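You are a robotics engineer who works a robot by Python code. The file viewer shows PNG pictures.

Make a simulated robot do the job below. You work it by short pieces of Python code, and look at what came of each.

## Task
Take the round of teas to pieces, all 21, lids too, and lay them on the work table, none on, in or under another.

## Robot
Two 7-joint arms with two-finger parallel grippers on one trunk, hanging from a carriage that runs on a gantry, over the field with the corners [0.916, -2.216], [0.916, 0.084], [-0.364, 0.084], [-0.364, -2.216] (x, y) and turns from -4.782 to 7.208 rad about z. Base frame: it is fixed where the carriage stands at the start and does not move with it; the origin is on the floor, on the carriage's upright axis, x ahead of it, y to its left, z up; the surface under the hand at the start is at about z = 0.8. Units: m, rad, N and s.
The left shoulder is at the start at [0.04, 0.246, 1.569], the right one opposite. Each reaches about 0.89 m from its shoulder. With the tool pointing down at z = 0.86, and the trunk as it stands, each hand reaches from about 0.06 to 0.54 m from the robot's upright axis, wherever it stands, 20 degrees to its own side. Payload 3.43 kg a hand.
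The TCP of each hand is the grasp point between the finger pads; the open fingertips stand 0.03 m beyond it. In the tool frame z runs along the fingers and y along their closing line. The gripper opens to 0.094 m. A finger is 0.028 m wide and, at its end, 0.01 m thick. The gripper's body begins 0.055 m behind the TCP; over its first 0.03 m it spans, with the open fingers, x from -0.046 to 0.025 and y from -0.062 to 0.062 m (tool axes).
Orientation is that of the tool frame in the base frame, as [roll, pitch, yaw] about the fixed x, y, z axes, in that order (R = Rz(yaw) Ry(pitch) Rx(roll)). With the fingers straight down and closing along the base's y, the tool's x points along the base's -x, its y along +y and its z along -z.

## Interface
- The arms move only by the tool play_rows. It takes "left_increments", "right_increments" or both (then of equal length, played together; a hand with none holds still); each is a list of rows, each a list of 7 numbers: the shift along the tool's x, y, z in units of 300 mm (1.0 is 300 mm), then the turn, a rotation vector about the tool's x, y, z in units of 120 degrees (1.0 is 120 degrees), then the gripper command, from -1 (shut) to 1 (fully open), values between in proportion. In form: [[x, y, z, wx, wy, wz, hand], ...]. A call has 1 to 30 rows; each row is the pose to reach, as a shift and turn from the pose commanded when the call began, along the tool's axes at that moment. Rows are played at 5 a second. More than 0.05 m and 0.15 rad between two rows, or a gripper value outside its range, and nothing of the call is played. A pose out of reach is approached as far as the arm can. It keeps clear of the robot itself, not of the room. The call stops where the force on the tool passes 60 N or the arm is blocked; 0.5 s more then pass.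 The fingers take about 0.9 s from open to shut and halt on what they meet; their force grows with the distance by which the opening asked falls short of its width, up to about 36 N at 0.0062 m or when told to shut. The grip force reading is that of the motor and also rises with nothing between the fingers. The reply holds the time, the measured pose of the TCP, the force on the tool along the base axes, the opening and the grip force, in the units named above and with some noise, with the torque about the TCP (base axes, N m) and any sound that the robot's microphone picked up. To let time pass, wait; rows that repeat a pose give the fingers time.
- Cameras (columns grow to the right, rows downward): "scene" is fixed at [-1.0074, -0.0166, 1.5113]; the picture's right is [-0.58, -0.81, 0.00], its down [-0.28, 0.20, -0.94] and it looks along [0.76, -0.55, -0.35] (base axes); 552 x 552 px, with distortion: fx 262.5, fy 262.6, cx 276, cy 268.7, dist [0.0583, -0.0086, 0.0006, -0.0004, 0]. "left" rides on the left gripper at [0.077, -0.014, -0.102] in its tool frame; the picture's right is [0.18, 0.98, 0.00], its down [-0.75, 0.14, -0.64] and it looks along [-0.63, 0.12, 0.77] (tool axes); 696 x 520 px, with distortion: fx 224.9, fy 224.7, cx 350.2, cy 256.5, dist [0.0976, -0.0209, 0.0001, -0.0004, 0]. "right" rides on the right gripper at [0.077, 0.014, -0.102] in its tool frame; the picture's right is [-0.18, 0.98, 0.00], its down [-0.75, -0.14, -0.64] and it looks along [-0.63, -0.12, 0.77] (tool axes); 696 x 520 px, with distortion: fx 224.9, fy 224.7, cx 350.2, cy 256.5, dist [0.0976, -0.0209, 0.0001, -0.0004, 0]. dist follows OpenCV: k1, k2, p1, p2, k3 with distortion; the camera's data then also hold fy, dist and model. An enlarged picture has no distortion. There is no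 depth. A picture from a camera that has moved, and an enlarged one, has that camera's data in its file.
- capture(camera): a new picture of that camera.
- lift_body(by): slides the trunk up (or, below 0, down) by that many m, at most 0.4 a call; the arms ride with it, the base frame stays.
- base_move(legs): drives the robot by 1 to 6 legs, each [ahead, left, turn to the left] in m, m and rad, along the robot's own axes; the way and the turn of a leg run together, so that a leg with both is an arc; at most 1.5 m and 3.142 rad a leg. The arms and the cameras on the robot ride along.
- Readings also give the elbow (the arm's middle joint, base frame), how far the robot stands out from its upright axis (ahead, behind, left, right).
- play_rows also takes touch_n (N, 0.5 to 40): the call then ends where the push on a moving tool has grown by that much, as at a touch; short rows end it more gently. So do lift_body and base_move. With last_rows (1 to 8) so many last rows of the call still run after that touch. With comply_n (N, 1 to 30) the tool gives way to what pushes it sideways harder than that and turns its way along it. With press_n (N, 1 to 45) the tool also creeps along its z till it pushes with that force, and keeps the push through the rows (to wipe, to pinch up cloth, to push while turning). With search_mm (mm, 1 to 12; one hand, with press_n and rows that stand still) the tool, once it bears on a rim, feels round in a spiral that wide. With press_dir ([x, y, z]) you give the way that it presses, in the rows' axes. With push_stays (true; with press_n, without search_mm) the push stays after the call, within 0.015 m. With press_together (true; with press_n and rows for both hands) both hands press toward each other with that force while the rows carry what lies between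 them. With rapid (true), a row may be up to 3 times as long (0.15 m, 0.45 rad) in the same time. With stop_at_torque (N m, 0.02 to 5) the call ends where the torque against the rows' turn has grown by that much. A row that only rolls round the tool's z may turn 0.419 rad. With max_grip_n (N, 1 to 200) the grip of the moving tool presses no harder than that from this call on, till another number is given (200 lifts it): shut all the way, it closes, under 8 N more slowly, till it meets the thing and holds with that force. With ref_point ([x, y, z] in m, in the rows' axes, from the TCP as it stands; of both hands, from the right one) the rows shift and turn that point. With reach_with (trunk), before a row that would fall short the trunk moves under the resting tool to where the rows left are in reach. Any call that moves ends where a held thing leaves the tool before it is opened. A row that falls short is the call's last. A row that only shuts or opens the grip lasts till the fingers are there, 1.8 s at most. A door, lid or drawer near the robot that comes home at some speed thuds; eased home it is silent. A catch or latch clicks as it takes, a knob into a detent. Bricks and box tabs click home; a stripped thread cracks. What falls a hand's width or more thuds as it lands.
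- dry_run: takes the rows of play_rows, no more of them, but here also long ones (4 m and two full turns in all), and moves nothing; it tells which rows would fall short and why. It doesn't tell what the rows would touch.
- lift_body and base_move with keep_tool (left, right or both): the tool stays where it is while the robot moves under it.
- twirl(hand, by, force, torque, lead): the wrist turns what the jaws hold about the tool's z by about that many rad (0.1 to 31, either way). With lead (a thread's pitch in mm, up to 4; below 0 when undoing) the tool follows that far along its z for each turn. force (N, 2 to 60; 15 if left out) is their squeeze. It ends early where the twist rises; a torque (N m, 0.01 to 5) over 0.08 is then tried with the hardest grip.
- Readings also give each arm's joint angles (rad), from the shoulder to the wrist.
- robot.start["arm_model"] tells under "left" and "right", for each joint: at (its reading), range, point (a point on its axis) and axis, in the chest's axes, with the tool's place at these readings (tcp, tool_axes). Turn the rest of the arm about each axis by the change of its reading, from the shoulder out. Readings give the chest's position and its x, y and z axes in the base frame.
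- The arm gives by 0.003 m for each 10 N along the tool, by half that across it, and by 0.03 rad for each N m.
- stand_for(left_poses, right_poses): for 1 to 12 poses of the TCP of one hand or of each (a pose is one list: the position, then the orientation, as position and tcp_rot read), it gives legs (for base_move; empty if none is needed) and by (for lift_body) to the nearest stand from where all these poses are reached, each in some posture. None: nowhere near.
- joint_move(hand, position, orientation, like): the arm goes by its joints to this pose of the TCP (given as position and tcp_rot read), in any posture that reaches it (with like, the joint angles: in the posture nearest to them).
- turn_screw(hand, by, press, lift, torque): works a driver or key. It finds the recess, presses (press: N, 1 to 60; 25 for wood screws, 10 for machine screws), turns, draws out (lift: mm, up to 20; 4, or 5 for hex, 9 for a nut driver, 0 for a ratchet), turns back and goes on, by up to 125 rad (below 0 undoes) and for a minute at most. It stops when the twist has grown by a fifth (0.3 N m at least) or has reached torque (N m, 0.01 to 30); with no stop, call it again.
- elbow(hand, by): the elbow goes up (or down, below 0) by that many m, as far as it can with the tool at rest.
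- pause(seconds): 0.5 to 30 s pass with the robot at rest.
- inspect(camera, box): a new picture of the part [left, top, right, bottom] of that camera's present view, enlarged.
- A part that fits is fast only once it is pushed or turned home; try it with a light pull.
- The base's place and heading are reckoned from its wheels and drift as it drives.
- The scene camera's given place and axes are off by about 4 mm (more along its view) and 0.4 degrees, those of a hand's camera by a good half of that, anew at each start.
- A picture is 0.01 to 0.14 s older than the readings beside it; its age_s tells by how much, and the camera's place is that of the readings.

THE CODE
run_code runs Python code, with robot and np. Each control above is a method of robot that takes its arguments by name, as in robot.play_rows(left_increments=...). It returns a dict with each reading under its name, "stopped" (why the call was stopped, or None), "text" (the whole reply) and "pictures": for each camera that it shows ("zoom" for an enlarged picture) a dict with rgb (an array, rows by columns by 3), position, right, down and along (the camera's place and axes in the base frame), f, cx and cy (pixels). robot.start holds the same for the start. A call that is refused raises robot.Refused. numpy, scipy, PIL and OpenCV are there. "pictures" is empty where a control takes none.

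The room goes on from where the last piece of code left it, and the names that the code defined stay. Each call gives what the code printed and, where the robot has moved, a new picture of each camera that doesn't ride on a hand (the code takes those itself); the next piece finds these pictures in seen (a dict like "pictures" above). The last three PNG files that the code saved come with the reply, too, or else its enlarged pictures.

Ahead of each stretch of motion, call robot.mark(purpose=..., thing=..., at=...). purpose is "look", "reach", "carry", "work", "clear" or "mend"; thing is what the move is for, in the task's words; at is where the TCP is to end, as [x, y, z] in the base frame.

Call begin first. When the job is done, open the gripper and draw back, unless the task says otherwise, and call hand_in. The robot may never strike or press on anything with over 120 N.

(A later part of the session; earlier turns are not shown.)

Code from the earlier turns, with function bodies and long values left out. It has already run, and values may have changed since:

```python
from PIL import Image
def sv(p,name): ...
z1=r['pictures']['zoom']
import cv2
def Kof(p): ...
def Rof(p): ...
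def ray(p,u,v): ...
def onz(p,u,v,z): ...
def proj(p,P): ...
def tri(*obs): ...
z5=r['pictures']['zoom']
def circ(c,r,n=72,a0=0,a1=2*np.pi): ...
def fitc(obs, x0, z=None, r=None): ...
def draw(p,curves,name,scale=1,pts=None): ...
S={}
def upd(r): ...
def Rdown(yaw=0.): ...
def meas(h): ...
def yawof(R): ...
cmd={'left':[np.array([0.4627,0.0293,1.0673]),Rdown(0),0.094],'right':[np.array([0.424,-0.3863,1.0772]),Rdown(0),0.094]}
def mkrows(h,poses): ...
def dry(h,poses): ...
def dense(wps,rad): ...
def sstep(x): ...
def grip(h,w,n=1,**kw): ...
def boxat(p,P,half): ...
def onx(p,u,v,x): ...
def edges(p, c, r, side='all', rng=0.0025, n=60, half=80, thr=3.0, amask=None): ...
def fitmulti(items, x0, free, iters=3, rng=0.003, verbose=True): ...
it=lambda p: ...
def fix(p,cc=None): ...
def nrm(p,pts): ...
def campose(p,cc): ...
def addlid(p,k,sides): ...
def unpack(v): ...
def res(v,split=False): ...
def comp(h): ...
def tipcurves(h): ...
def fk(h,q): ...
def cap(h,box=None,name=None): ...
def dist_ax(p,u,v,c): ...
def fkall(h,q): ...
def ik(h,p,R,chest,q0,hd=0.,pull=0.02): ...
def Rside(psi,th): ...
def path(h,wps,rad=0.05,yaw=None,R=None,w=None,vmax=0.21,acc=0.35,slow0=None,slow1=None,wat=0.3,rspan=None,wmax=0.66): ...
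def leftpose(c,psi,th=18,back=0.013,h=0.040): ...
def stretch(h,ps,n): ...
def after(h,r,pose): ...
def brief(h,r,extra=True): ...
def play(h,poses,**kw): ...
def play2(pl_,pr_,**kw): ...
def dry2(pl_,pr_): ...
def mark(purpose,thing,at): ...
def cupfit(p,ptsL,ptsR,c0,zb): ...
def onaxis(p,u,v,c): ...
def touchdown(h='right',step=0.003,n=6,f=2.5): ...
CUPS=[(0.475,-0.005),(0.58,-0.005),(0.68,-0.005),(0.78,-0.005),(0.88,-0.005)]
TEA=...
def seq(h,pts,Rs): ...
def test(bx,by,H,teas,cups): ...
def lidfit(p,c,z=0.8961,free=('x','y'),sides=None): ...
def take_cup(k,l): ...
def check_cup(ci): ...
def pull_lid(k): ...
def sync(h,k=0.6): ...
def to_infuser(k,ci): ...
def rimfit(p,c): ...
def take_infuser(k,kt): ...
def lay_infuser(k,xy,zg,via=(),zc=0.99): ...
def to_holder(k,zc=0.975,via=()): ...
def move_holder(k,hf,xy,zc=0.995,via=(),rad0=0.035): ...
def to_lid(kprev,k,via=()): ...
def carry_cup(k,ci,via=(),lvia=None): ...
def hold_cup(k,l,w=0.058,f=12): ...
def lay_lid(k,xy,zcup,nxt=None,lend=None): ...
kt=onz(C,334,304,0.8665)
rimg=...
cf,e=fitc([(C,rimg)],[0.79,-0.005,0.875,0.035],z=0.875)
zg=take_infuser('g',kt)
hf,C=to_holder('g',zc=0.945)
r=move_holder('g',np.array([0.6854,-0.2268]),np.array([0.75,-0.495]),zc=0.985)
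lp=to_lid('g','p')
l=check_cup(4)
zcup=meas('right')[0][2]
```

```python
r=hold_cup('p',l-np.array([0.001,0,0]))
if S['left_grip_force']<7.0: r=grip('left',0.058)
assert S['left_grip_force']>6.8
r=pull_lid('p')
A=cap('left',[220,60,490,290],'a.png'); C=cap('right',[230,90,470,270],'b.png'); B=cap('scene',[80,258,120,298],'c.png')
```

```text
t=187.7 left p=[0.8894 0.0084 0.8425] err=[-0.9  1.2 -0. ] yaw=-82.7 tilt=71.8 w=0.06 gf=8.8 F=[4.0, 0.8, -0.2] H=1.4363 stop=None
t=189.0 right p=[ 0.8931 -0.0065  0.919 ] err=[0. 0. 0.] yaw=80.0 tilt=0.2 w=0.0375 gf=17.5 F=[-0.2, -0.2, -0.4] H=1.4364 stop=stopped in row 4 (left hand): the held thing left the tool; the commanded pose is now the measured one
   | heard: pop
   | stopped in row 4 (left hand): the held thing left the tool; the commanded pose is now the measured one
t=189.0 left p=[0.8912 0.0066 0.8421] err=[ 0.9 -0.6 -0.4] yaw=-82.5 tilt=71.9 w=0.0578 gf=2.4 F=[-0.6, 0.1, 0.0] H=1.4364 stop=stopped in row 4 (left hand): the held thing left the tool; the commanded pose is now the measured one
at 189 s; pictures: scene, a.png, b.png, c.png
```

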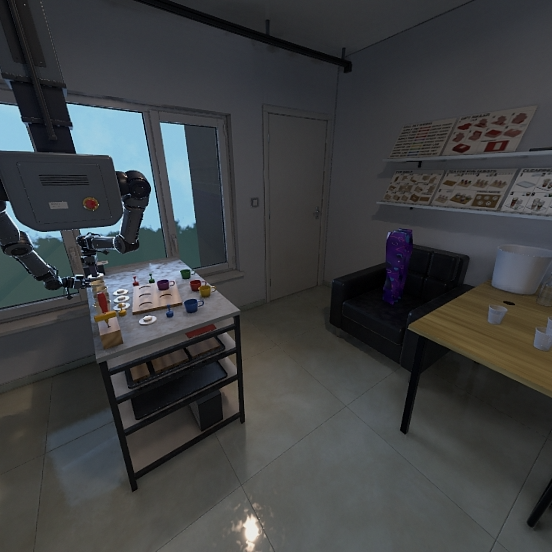

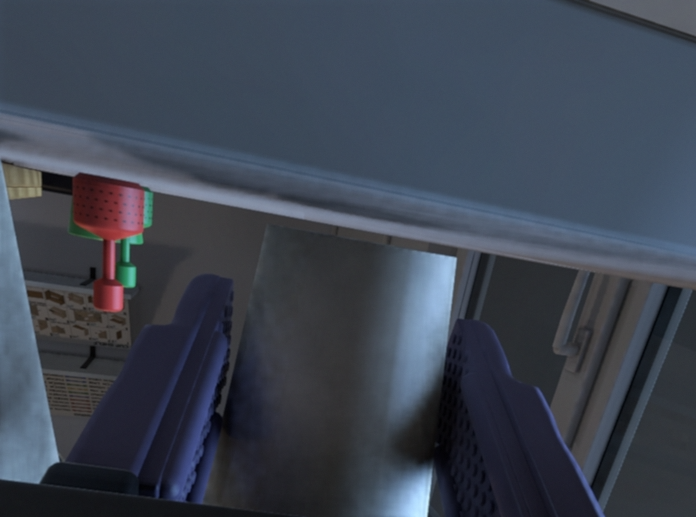

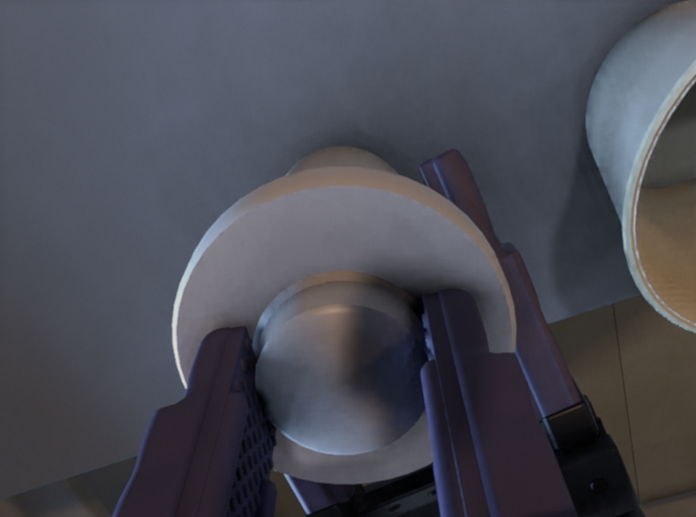

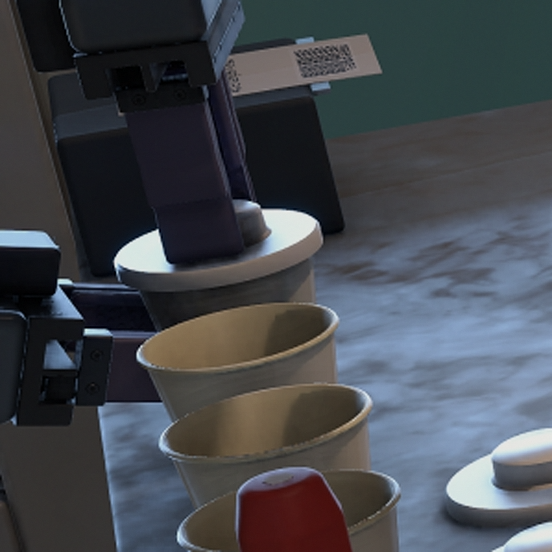

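```python
cmd['left'][0],cmd['left'][1]=meas('left')
print(dist_ax(A,362,241,[0.893,-0.006]))
l0=cmd['left'][0].copy(); p0=cmd['right'][0].copy(); F=(0.15,0.4,0.7,0.9,1.0)
mark('work','lid of the purple tea: pull it off',p0+[0,0,0.014])
r=play2([(l0-[0,0,0.0048*f],cmd['left'][1],0.058) for f in F],[(p0+[0,0,0.014*f],cmd['right'][1],0.0) for f in F])
A=cap('left',[220,60,490,290],'a.png'); C=cap('right',[230,90,470,270],'b.png'); B=cap('scene',[80,258,120,298],'c.png')
```

```text
(0.00022874658055396536, 0.8057379195884702)
t=190.3 left p=[0.8898 0.0063 0.8393] err=[-1.4 -0.3  2. ] yaw=-82.5 tilt=71.9 w=0.0581 gf=2.4 F=[0.1, -0.2, 0.1] H=1.4365 stop=None
t=190.3 right p=[ 0.8938 -0.0064  0.9324] err=[ 0.7  0.1 -0.6] yaw=79.8 tilt=0.3 w=0.0375 gf=17.3 F=[-1.2, 0.6, 0.6] H=1.4365 stop=None
at 190 s; pictures: scene, a.png, b.png, c.png
```

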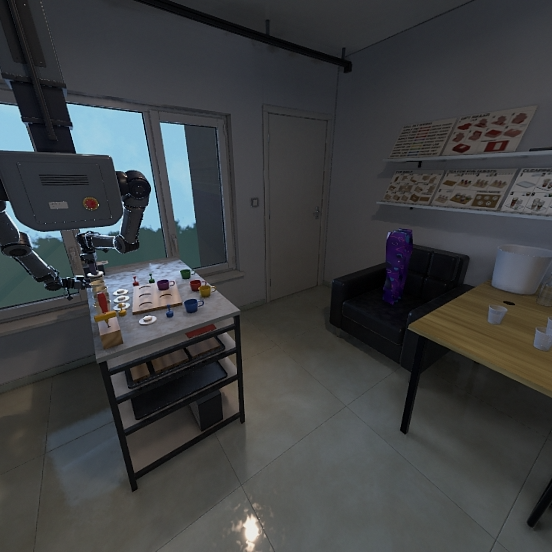

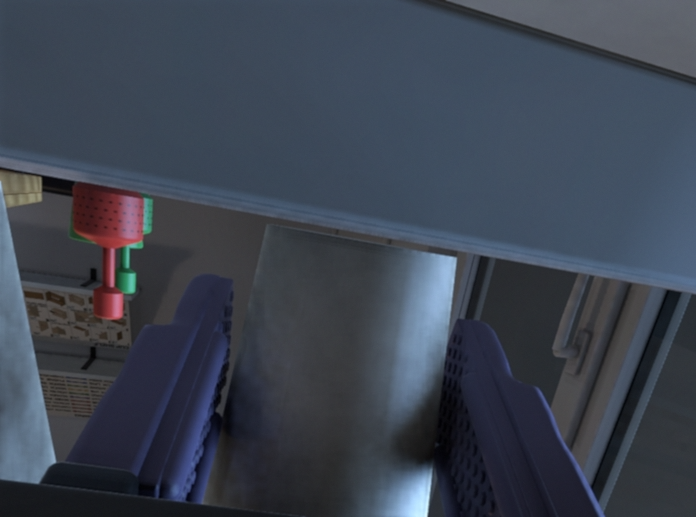

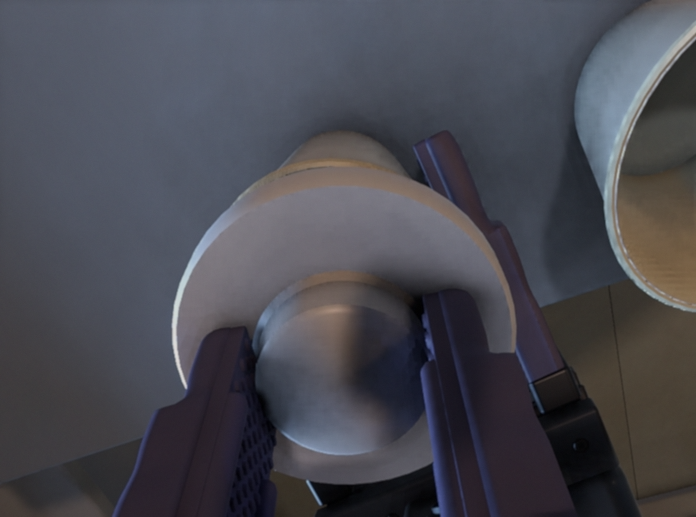

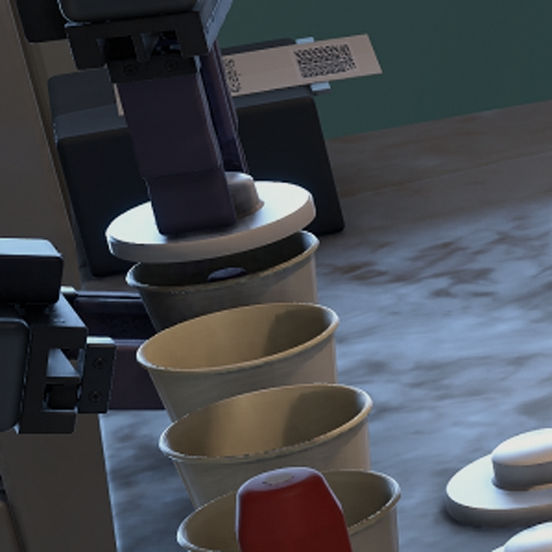

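```python
l0=cmd['left'][0].copy(); mark('carry','cup of the purple tea: set it down',l0-[0,0,0.003])
r=play('left',[(l0-[0,0,0.003*f],cmd['left'][1],0.058) for f in (0.6,1.0)])
l0,R0_=cmd['left'][:2]
lay_lid('p',np.array([0.84,-0.105]),zcup+0.0005,nxt=None,lend=[l0-0.13*R0_[:,2]+[-0.02,0,0.05]])
C0=cap('right',name='b.png')
if meas('right')[0][2]>zcup-0.0733+0.0018 and S['right_ft_force'][2]<1.5: touchdown(step=0.002,n=4)
C=to_infuser('p',4)
```

```text
t=191.4 left p=[0.8904 0.0065 0.8369] err=[-0.8 -0.1  2.6] yaw=-82.6 tilt=71.9 w=0.0579 gf=2.7 F=[0.3, 0.8, 1.3] H=1.4368 stop=None
t=192.1 left p=[0.8903 0.0066 0.8368] err=[-0.9  0.   2.5] yaw=-82.7 tilt=71.8 w=0.0798 gf=0.0 F=[-0.4, 0.9, 0.4] H=1.4368 stop=None
10 every row is in reach
t=194.6 left p=[0.8523 0.1298 0.9267] err=[-0.7  1.   1.9] yaw=-82.7 tilt=71.8 w=0.0798 gf=0.0 F=[-0.1, 0.2, 0.8] H=1.4369 stop=None
t=194.6 right p=[ 0.8397 -0.1052  0.8392] err=[-0.3 -0.2  0.5] yaw=79.9 tilt=0.3 w=0.0375 gf=17.6 F=[-0.7, -0.3, 2.1] H=1.4369 stop=None
t=195.3 right p=[ 0.8391 -0.1051  0.8371] err=[-0.9 -0.1 -1.6] yaw=79.8 tilt=0.1 w=0.0505 gf=0.0 F=[0.2, 0.1, 1.3] H=1.4368 stop=None
t=197.9 right p=[ 0.8919 -0.0058  0.9239] err=[-0.1 -0.8 -1.1] yaw=79.9 tilt=0.3 w=0.0232 gf=0.0 F=[-0.4, 0.7, 0.3] H=1.4368 stop=None
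at 198 s; pictures: scene, b.png, a.png
```

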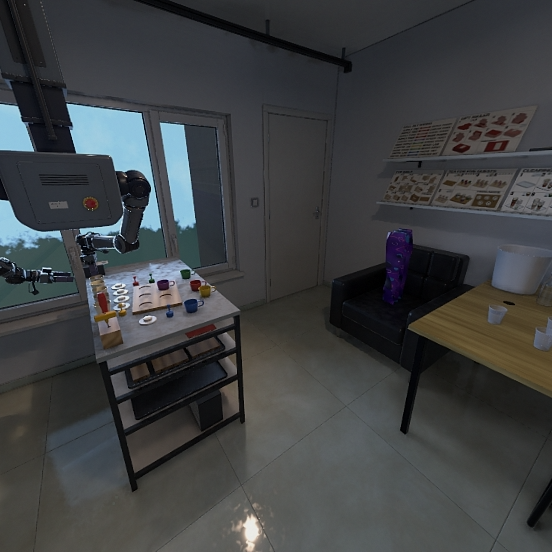

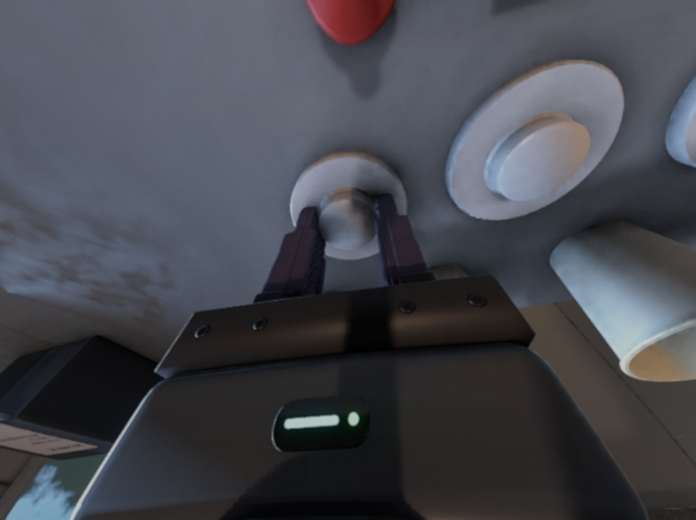

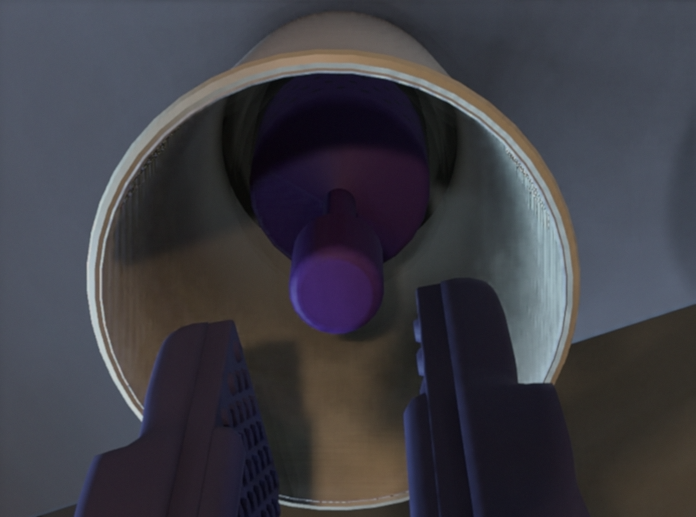

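```python
kt=onz(C,336,292,0.8665); print(kt)
rimp=[(86,275),(100,200),(150,122),(230,69),(330,49),(420,65),(500,114),(557,190),(580,280),(567,355),(138,424),(104,365),(340,509),(400,502)]
cf,e=fitc([(C,rimp)],[0.89,-0.005,0.875,0.035],z=0.875); print(cf,e)
assert np.linalg.norm(kt[:2]-cf[:2])<0.004
zg=take_infuser('p',kt)
lay_infuser('p',np.array([0.79,-0.372]),zg-0.002)
if S['right_ft_force'][2]<1.5: touchdown(step=0.002,n=5)
C0=cap('right',name='b.png')
hf,C=to_holder('p',zc=0.945)
```

```text
[ 0.893  -0.0071  0.8665]
[ 0.8932 -0.0079  0.875   0.0366] 0.00015917700877903713
t=199.3 right p=[ 0.8929 -0.0064  0.8823] err=[-0.1  0.7 -0.2] yaw=79.7 tilt=0.2 w=0.0212 gf=0.0 F=[-0.2, -0.6, 0.9] H=1.4368 stop=None
t=201.5 right p=[ 0.8931 -0.0064  0.8824] err=[ 0.1  0.7 -0.1] yaw=79.7 tilt=0.2 w=0.0141 gf=6.7 F=[-0.1, 0.1, 0.1] H=1.4368 stop=None
18 every row is in reach
t=205.5 right p=[ 0.7866 -0.3715  0.8817] err=[-3.4  0.5  1.8] yaw=79.7 tilt=0.2 w=0.0141 gf=7.4 F=[-0.2, -0.7, -0.2] H=1.4363 stop=None
t=206.8 right p=[ 0.7869 -0.3707  0.8778] err=[0. 0. 0.] yaw=79.7 tilt=0.2 w=0.0141 gf=7.5 F=[-0.1, 0.3, 0.8] H=1.4373 stop=stopped in row 4 (right hand): the force on the tool changed by as much as was asked; the commanded pose now lies on the row's line, as far along as the tool got
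   | stopped in row 4 (right hand): the force on the tool changed by as much as was asked; the commanded pose now lies on the row's line, as far along as the tool got
t=207.6 right p=[ 0.7869 -0.3707  0.8778] err=[-3.1  1.3  0. ] yaw=79.7 tilt=0.2 w=0.0302 gf=0.1 F=[0.4, 0.2, -0.4] H=1.4374 stop=None
10 every row is in reach
t=210.3 right p=[ 0.6058 -0.3147  0.9258] err=[-3.   2.9  0.8] yaw=79.7 tilt=0.2 w=0.0885 gf=0.1 F=[-0.2, 0.0, -0.2] H=1.4372 stop=None
{'x': 0.6089, 'y': -0.3177, 'z': 0.865} [(23, 0.37)]
at 210 s; pictures: scene, b.png, a.png
```

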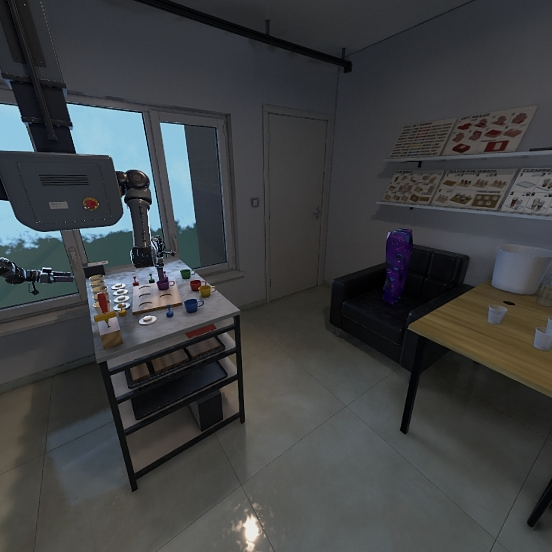

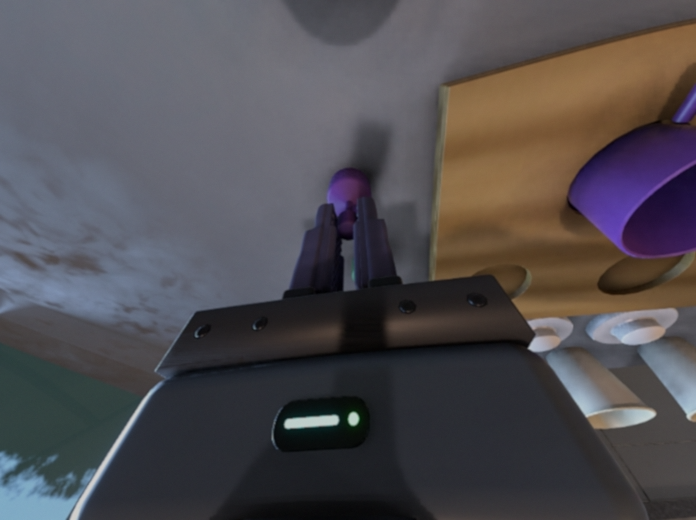

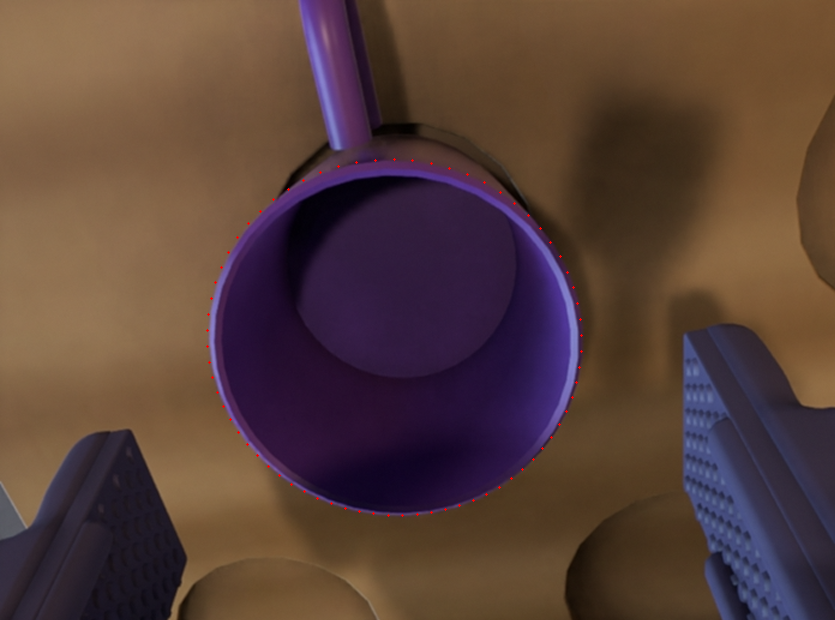

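```python
sync('right',0.7)
for xy in ((0.634,-0.495),(0.634,-0.505)):
    ps=path('right',[np.r_[hf,0.873],np.r_[hf,0.935]+[0.001,0,0],np.r_[xy,0.935],np.r_[xy,0.85]],rad=[0.001,0.04,0.04]); d=dry('right',ps); print(xy,len(ps),d[:120])
    if d.startswith('every'): break
assert d.startswith('every')
r=move_holder('p',hf,np.array(xy),zc=0.935,rad0=0.04)
assert r['stopped']
C0=cap('right',name='b.png')
p0=cmd['right'][0].copy(); end=np.array([0.66,-0.46,1.02])
mark('clear','holder of the purple tea',end); grip('right',0.088)
ps=path('right',[np.r_[p0[:2],0.97],end],rad=0.04,w=0.094,wat=0.5,slow0=(0.012,0.07))
d=dry('right',ps); print(d); assert d.startswith('every')
r=play('right',ps)
C1=cap('right',name='a.png'); B=cap('scene',[85,245,230,345],'c.png')
```

```text
(0.634, -0.495) 12 every row is in reach
t=211.7 right p=[ 0.6098 -0.317   0.8731] err=[0.9 0.7 0.1] yaw=79.7 tilt=0.2 w=0.0885 gf=0.2 F=[-1.3, -0.1, -0.1] H=1.4372 stop=None
t=213.7 right p=[ 0.6096 -0.3169  0.8728] err=[ 0.7  0.8 -0.2] yaw=79.7 tilt=0.2 w=0.0705 gf=9.8 F=[-0.4, 0.3, -0.3] H=1.4372 stop=None
11 every row is in reach
t=216.2 right p=[ 0.6323 -0.4955  0.8638] err=[-1.7 -0.5 -0.2] yaw=79.7 tilt=0.1 w=0.0705 gf=9.6 F=[-0.5, -0.1, -0.8] H=1.4377 stop=None
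t=217.6 right p=[ 0.6323 -0.4951  0.8589] err=[0. 0. 0.] yaw=79.7 tilt=0.2 w=0.0705 gf=9.9 F=[0.2, 0.0, 0.6] H=1.4377 stop=stopped in row 4 (right hand): the force on the tool changed by as much as was asked; the commanded pose now lies on the row's line, as far along as the tool got
   | stopped in row 4 (right hand): the force on the tool changed by as much as was asked; the commanded pose now lies on the row's line, as far along as the tool got
t=218.3 right p=[ 0.6323 -0.495   0.8588] err=[-1.7  0.  -0.1] yaw=79.7 tilt=0.2 w=0.0876 gf=0.0 F=[0.9, -0.8, -0.2] H=1.4377 stop=None
every row is in reach
t=220.4 right p=[ 0.6586 -0.46    1.0195] err=[-1.4  0.  -0.5] yaw=79.7 tilt=0.4 w=0.0936 gf=0.1 F=[-0.5, 0.4, 0.0] H=1.4377 stop=None
at 220 s; pictures: scene, b.png, a.png, c.png
```

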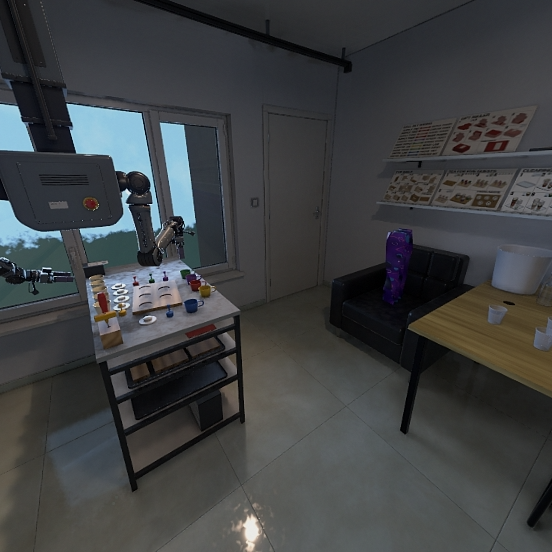

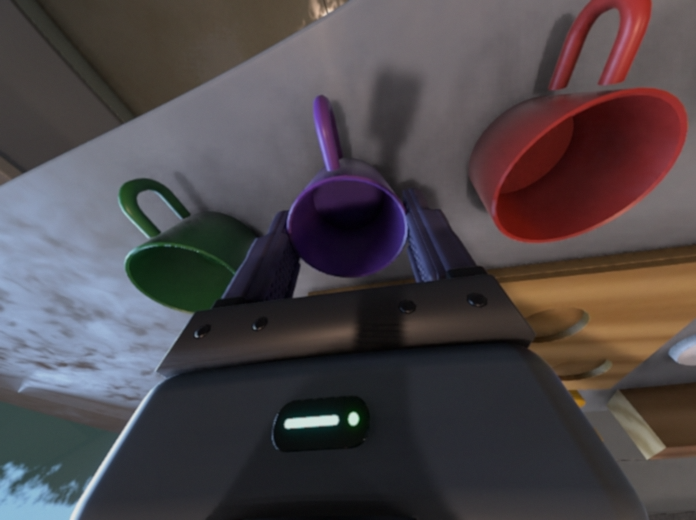

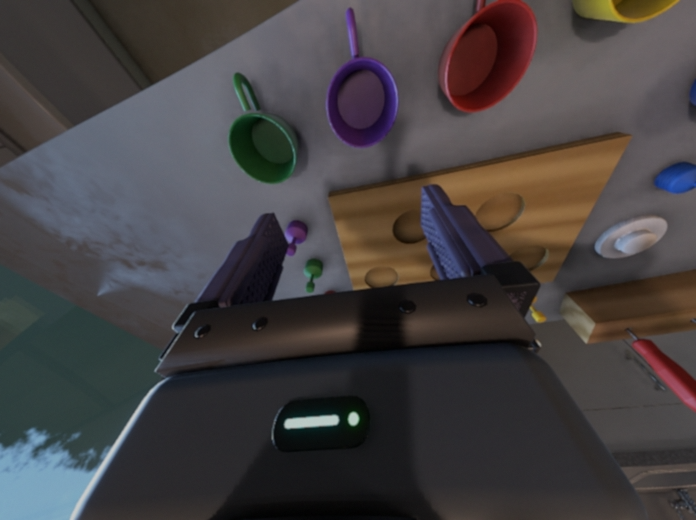

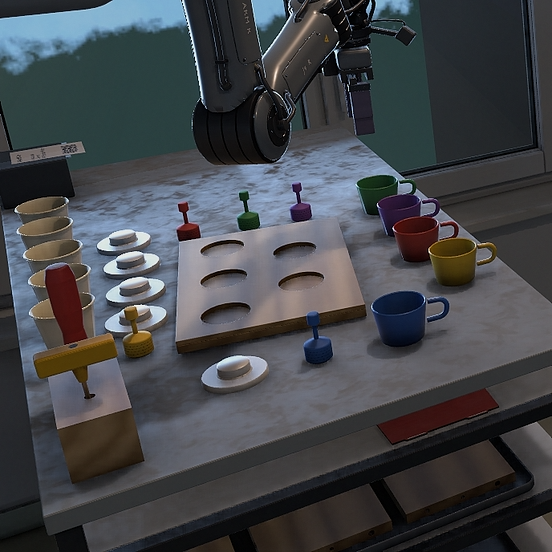

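```python
B1=cap('scene',[84,268,140,324],'a.png')
B2=cap('scene',[125,272,185,332]); B3=cap('scene',[80,285,150,355])
Image.fromarray(np.hstack([cv2.addWeighted(z1['rgb'],0.5,B2['rgb'],0.5,0),cv2.addWeighted(z5['rgb'],0.5,B3['rgb'],0.5,0)])).save('b.png')
A=cap('left',[0,0,480,260]); Image.fromarray(A['rgb'][::-1,::-1]).save('c.png')
print(S['left_gripper_width'],S['right_gripper_width'],S['left_position'],S['right_position'])
```

```text
0.0798 0.0936 [0.8522, 0.1297, 0.9266] [0.6586, -0.46, 1.0195]
at 220 s; pictures: a.png, b.png, c.png
```

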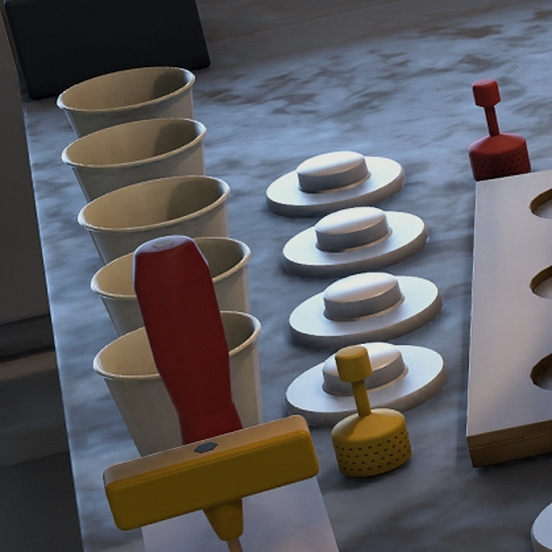

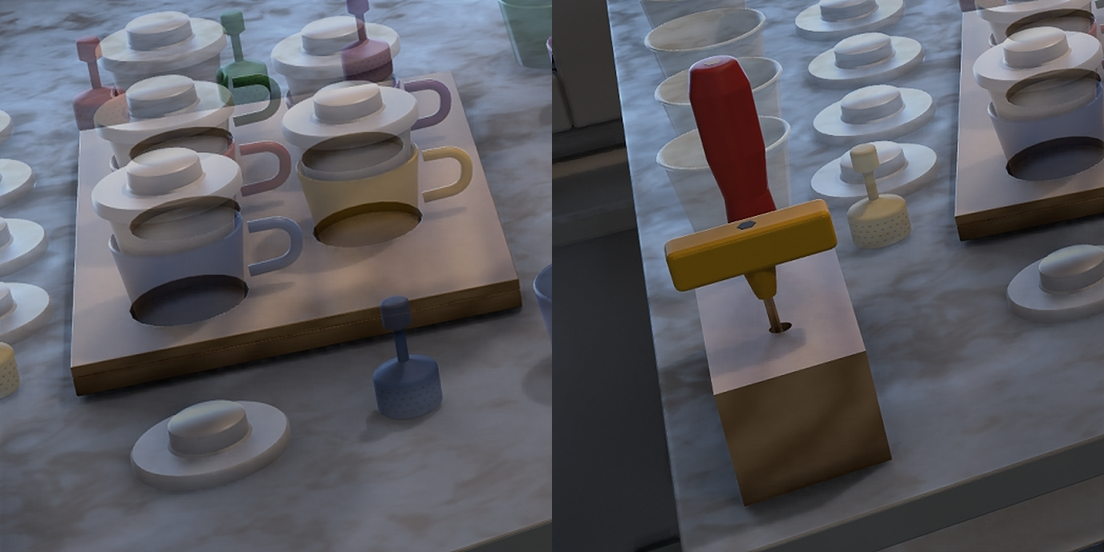

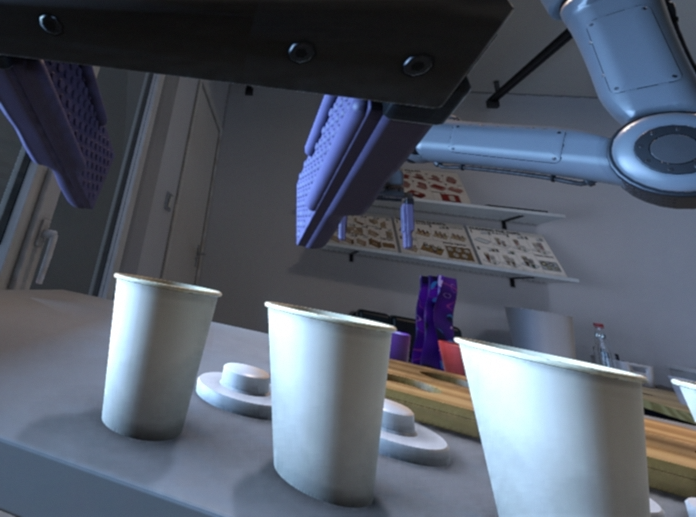

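Request:
hand_in()

```text
Handed in.
```

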